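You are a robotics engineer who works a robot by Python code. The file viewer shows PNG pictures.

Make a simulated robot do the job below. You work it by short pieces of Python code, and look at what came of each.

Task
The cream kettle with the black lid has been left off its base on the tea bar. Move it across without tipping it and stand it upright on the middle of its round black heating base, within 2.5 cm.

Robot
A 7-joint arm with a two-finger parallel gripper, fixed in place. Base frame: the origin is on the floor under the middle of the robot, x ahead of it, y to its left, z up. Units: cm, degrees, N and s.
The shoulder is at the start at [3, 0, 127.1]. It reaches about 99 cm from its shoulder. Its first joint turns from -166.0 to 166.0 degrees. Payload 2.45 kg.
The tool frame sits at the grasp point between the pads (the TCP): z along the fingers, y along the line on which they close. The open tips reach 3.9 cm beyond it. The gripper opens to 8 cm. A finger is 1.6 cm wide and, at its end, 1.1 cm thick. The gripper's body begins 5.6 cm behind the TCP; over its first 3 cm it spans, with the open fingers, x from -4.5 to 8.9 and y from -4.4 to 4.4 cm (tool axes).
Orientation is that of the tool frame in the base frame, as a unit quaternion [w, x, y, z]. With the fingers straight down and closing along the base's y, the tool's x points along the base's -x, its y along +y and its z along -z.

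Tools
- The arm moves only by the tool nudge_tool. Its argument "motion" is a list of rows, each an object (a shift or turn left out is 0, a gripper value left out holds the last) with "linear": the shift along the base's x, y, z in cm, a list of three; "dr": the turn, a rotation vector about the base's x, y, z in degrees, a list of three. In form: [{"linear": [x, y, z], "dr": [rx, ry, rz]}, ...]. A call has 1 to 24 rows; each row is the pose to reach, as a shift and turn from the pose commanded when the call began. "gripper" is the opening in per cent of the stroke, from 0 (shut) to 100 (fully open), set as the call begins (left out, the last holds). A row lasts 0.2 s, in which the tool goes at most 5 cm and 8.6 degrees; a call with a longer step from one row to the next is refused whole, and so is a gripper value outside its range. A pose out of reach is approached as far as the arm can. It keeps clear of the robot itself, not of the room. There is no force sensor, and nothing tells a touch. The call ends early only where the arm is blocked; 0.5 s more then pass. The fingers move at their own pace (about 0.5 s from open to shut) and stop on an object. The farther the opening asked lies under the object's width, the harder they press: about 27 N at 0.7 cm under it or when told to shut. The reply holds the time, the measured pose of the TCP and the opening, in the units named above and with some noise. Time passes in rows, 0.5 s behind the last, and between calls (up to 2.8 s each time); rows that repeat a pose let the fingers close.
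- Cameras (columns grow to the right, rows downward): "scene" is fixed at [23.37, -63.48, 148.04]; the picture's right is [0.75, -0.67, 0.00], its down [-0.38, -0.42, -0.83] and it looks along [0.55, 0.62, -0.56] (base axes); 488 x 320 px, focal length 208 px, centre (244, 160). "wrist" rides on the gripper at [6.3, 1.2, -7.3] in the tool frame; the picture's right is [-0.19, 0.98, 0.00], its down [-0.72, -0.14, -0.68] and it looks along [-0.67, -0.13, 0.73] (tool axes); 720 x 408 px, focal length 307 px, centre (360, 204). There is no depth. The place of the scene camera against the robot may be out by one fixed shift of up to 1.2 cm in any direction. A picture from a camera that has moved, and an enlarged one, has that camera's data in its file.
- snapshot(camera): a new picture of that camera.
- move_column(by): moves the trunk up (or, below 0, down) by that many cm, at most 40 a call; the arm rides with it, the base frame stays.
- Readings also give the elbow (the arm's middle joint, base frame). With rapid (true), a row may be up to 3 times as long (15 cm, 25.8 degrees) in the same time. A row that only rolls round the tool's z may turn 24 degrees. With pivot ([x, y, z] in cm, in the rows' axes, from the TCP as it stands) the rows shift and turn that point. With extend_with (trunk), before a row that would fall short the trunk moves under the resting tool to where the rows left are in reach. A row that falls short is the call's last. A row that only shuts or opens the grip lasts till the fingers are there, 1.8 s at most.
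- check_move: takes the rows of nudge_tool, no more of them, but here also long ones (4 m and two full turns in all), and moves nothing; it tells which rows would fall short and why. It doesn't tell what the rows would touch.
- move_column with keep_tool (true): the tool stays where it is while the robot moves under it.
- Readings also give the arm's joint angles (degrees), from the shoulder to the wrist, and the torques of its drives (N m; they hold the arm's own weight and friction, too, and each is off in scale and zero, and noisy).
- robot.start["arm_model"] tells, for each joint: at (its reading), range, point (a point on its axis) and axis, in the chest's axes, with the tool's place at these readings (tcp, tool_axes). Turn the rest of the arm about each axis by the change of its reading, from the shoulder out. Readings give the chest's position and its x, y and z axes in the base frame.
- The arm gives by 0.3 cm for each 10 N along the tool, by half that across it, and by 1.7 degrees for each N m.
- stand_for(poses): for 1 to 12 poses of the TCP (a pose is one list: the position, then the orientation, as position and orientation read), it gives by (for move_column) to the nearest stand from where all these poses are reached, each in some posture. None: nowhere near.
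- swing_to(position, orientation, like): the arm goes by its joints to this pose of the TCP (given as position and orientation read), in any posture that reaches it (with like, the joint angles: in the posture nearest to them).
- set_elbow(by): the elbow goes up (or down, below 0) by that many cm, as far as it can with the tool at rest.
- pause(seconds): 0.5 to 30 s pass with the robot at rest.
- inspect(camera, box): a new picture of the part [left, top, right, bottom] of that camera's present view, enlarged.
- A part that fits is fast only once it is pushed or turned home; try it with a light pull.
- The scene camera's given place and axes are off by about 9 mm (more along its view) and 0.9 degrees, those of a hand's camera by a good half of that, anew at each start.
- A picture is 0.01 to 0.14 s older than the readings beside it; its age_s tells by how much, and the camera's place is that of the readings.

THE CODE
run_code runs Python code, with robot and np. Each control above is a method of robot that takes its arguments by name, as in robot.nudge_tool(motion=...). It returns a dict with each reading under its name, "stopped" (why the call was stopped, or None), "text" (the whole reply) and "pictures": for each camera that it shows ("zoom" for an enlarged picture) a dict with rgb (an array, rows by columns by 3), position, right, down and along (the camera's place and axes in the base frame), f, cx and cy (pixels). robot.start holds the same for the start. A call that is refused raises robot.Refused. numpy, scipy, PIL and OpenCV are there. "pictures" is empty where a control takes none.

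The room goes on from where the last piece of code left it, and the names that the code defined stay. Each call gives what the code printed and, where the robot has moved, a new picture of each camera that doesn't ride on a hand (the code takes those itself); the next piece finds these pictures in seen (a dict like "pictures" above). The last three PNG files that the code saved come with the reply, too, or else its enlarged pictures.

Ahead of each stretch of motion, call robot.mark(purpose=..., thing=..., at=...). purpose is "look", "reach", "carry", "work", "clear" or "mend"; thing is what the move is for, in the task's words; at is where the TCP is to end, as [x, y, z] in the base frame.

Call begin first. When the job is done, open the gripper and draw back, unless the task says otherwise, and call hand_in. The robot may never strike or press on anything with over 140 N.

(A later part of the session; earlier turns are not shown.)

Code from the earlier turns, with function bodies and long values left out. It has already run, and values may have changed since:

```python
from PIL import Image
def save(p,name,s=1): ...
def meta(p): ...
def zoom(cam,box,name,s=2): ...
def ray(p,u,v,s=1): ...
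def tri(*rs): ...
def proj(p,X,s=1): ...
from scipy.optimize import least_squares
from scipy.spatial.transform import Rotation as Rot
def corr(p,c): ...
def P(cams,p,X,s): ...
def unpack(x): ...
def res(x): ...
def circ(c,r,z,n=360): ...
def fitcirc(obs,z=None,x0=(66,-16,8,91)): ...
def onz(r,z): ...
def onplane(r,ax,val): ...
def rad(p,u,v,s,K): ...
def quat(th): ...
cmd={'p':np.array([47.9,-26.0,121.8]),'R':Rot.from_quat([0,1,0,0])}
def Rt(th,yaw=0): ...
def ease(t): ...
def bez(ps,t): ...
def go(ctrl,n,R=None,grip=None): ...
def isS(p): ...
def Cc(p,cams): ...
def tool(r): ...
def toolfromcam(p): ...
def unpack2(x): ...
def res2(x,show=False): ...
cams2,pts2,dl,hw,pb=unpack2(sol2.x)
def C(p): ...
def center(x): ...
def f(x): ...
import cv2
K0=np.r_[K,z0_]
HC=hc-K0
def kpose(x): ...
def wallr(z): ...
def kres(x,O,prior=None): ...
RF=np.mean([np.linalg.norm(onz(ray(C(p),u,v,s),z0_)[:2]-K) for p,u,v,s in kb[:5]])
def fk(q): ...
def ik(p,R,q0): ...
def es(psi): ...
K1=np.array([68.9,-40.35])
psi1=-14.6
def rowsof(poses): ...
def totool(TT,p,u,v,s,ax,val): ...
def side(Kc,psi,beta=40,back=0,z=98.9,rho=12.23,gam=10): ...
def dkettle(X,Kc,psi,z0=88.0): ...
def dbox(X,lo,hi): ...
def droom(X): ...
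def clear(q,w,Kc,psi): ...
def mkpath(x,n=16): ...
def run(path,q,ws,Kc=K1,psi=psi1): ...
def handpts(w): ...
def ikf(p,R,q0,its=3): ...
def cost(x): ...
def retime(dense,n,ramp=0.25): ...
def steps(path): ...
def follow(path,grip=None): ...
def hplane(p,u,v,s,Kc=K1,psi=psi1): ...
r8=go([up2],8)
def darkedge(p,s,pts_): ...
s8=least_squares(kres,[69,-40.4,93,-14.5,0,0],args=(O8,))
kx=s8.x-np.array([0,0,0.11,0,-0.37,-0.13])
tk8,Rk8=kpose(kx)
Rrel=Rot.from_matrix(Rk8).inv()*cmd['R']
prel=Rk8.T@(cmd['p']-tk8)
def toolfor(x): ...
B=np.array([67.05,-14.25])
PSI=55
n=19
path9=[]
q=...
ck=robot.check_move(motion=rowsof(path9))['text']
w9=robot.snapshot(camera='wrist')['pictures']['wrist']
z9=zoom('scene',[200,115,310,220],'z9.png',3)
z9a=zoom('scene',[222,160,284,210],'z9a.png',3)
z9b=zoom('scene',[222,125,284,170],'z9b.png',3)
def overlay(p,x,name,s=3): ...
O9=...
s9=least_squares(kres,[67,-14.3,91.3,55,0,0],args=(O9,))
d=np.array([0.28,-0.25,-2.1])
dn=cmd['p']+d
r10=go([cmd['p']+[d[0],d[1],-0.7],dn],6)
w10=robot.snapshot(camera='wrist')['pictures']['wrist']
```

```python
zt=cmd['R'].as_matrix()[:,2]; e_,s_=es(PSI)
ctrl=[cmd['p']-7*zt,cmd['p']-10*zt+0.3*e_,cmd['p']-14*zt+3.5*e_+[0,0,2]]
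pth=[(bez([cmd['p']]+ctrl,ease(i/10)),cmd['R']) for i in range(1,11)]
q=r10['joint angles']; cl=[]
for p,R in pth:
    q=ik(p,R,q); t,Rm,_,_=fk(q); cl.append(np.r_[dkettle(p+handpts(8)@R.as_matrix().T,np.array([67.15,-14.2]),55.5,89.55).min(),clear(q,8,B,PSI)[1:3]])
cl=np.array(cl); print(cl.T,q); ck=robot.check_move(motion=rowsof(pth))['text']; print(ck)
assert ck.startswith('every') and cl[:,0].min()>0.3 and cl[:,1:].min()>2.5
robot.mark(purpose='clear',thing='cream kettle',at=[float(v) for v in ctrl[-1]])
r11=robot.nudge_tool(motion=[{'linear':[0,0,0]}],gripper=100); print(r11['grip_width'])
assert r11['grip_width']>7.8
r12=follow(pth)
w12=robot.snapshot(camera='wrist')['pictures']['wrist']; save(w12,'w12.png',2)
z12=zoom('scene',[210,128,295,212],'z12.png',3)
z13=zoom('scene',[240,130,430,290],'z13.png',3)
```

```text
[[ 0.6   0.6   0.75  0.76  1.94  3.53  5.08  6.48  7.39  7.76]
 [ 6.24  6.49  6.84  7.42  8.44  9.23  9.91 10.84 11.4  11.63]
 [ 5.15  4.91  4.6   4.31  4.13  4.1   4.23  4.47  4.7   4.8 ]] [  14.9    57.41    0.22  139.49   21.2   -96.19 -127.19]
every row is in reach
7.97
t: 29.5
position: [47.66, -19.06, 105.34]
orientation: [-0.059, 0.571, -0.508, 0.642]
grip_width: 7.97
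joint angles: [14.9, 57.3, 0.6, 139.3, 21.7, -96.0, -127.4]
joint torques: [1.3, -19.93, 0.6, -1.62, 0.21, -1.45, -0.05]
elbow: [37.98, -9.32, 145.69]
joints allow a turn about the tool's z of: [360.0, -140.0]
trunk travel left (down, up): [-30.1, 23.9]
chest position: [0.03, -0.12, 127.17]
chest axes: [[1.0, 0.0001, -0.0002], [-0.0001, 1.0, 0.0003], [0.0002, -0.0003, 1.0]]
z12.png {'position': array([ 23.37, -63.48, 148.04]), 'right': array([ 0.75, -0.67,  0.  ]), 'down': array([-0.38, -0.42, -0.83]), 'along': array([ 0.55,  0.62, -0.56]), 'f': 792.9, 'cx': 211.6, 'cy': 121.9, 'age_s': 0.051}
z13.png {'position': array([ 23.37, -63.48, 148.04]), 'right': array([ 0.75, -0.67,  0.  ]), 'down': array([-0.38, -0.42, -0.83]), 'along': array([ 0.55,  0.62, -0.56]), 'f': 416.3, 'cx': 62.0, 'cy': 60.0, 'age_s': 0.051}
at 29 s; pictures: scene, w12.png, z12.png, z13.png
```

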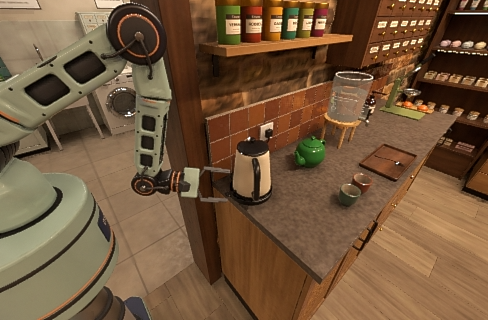

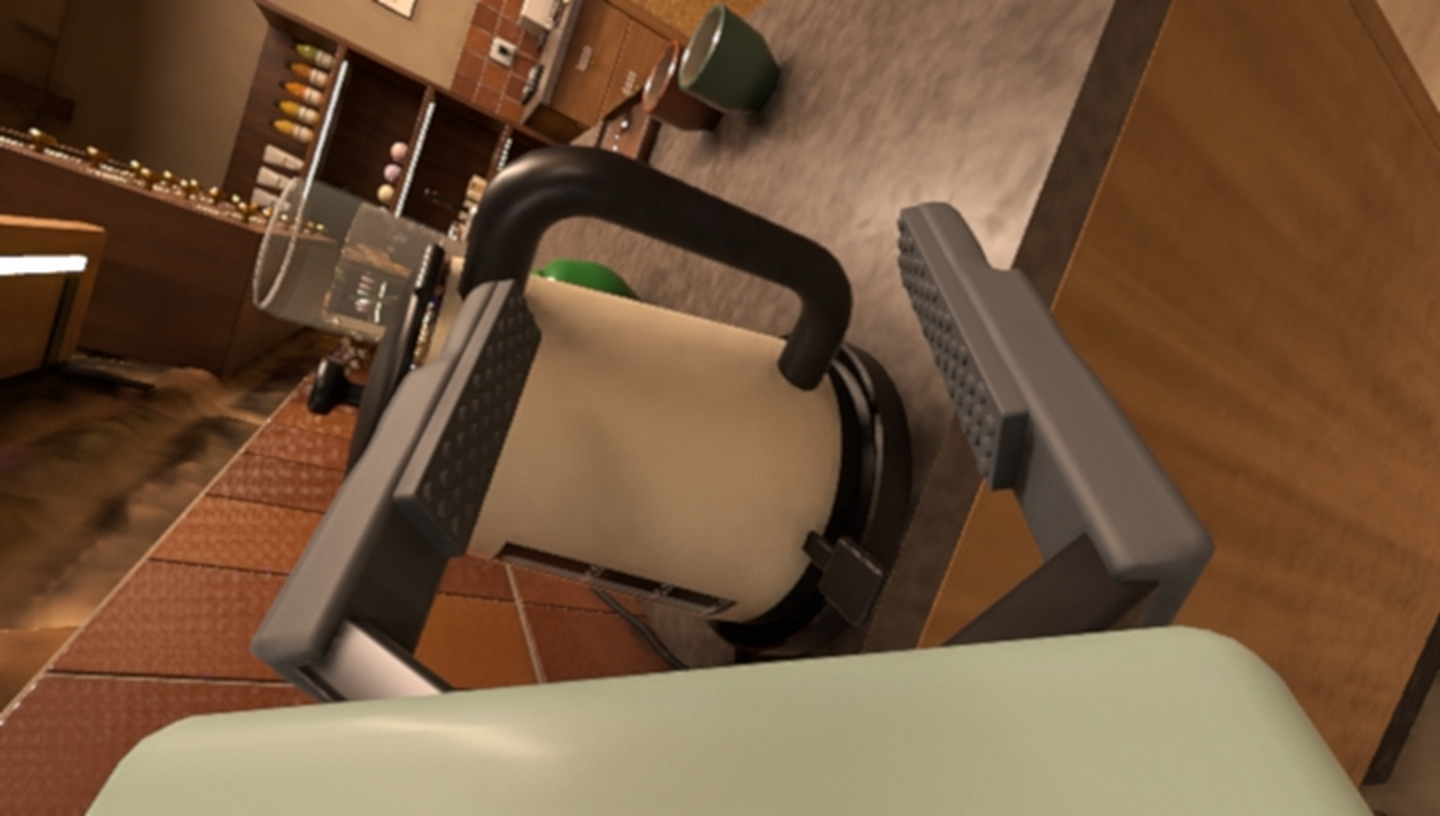

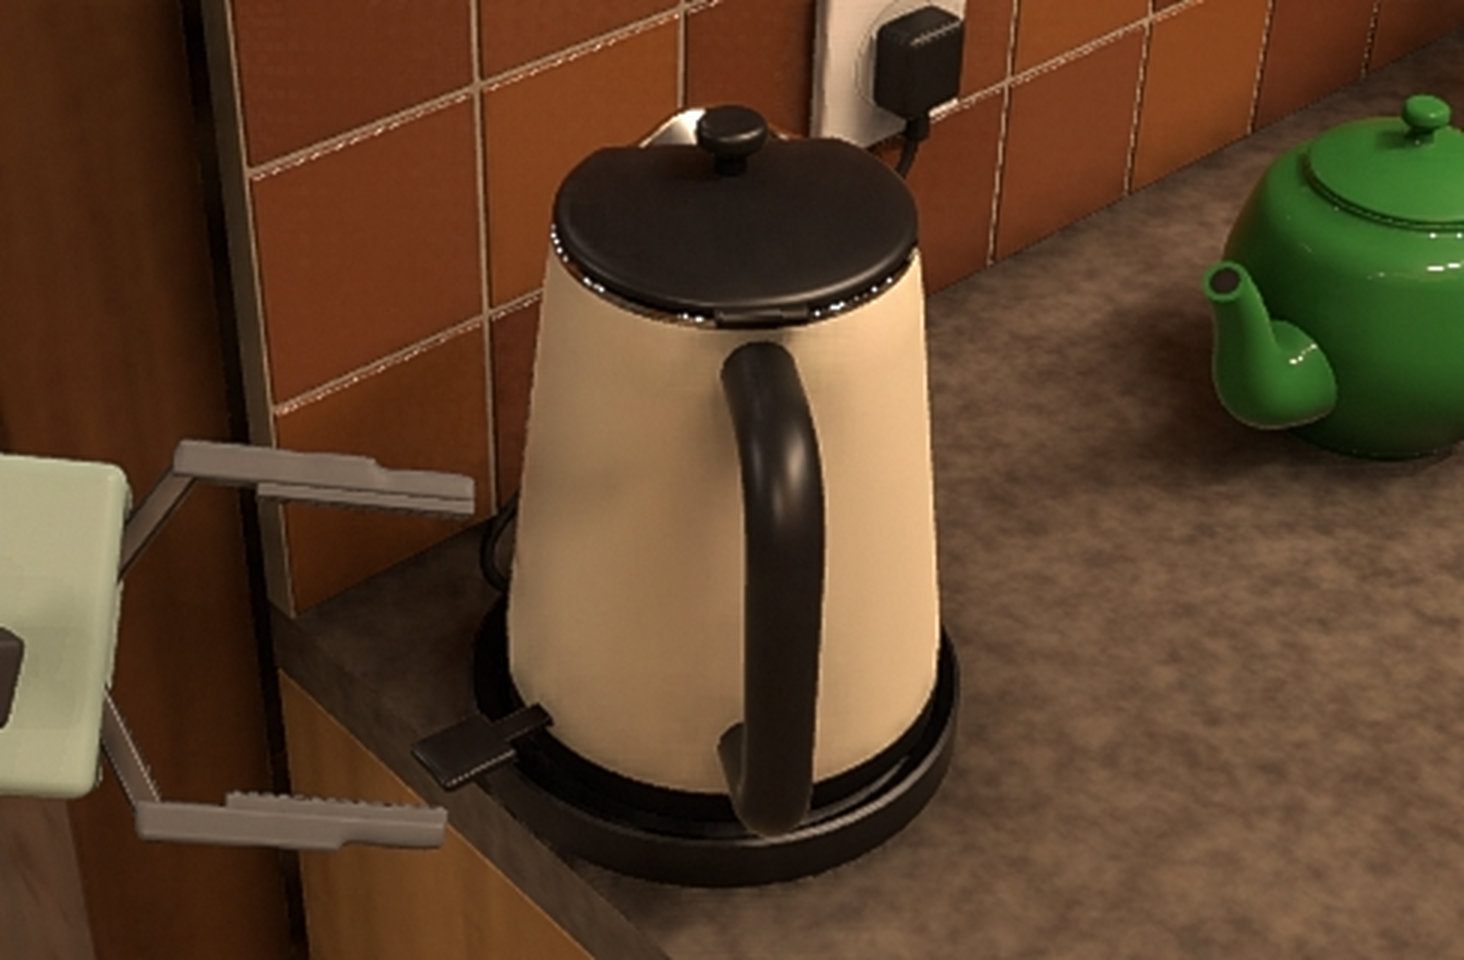

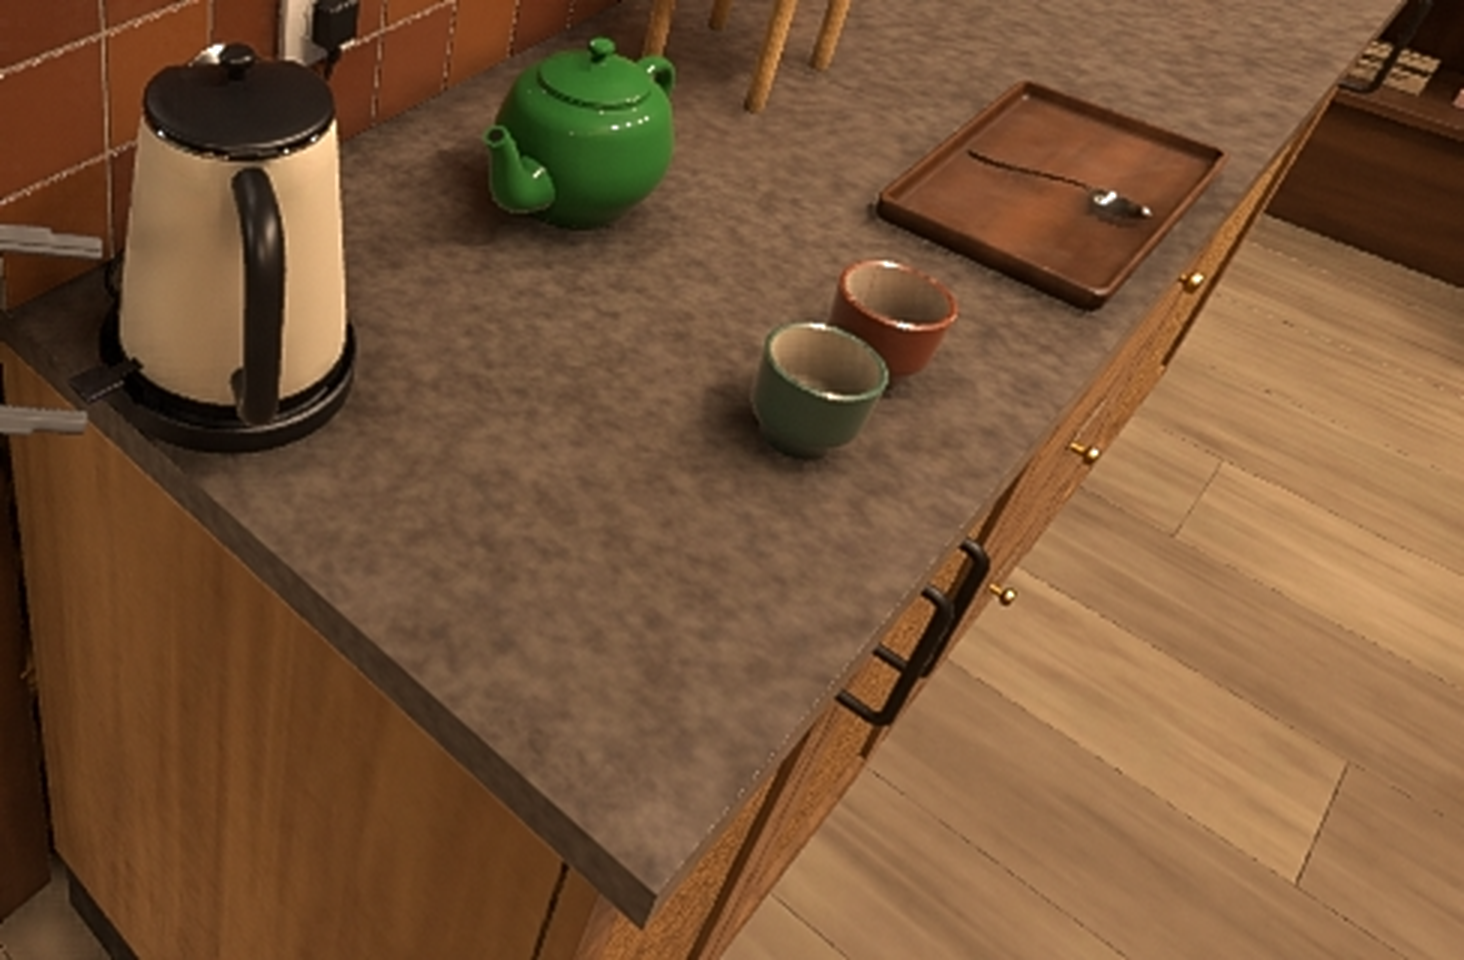

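```python
O12={'handle':[(z12,u,v,3) for u,v in[(730,400),(744,520),(745,680),(812,420),(826,520),(818,680)]]+[(w12,u,v,2) for u,v in[(650,167),(790,231),(620,226),(760,274),(570,147),(575,218)]],
'wall':[(z12,u,v,3) for u,v in[(543,290),(526,450),(510,590),(923,290),(932,450),(940,610)]]+[(w12,u,v,2) for u,v in[(640,300),(760,333)]],
'rim':[(z12,u,v,3) for u,v in[(590,280),(640,307),(690,320),(840,306),(885,279)]],
'pts':[('h1',(z12,716,318,3)),('h2',(z12,808,314,3)),('knob',(z12,732,123,3)),('knob',(w12,320,387,2))]}
s12=least_squares(kres,[67,-14.3,89.5,55,0,0],args=(O12,)); print(s12.x,'offset',np.linalg.norm(s12.x[:2]-B),abs(s12.fun).max())
t,R=kpose(s12.x)
for k in('pad1','pad2'): X=t+R@(pts2[k]-K0); print(k,proj(C(z12),X,3),proj(C(w12),X,2))
print('paddle corners seen: scene (447,789),(413,749); wrist (884,575),(860,626)')
print('base rim now',[round(float(np.linalg.norm(onz(ray(C(z12),u,v,3),89.93)[:2]-B)),2) for u,v in[(960,690),(473,680),(730,848)]])
```

```text
[ 67.38 -14.38  89.61  55.18  -0.18  -0.1 ] offset 0.35558223086533897 0.3359139420760293
pad1 [[448.   789.51]] [[888.68 574.5 ]]
pad2 [[413.78 749.01]] [[862.32 624.84]]
paddle corners seen: scene (447,789),(413,749); wrist (884,575),(860,626)
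base rim now [8.96, 8.83, 8.95]
at 29 s; pictures: none, as the robot has not moved
```

Request:
hand_in()

```text
Handed in.
```

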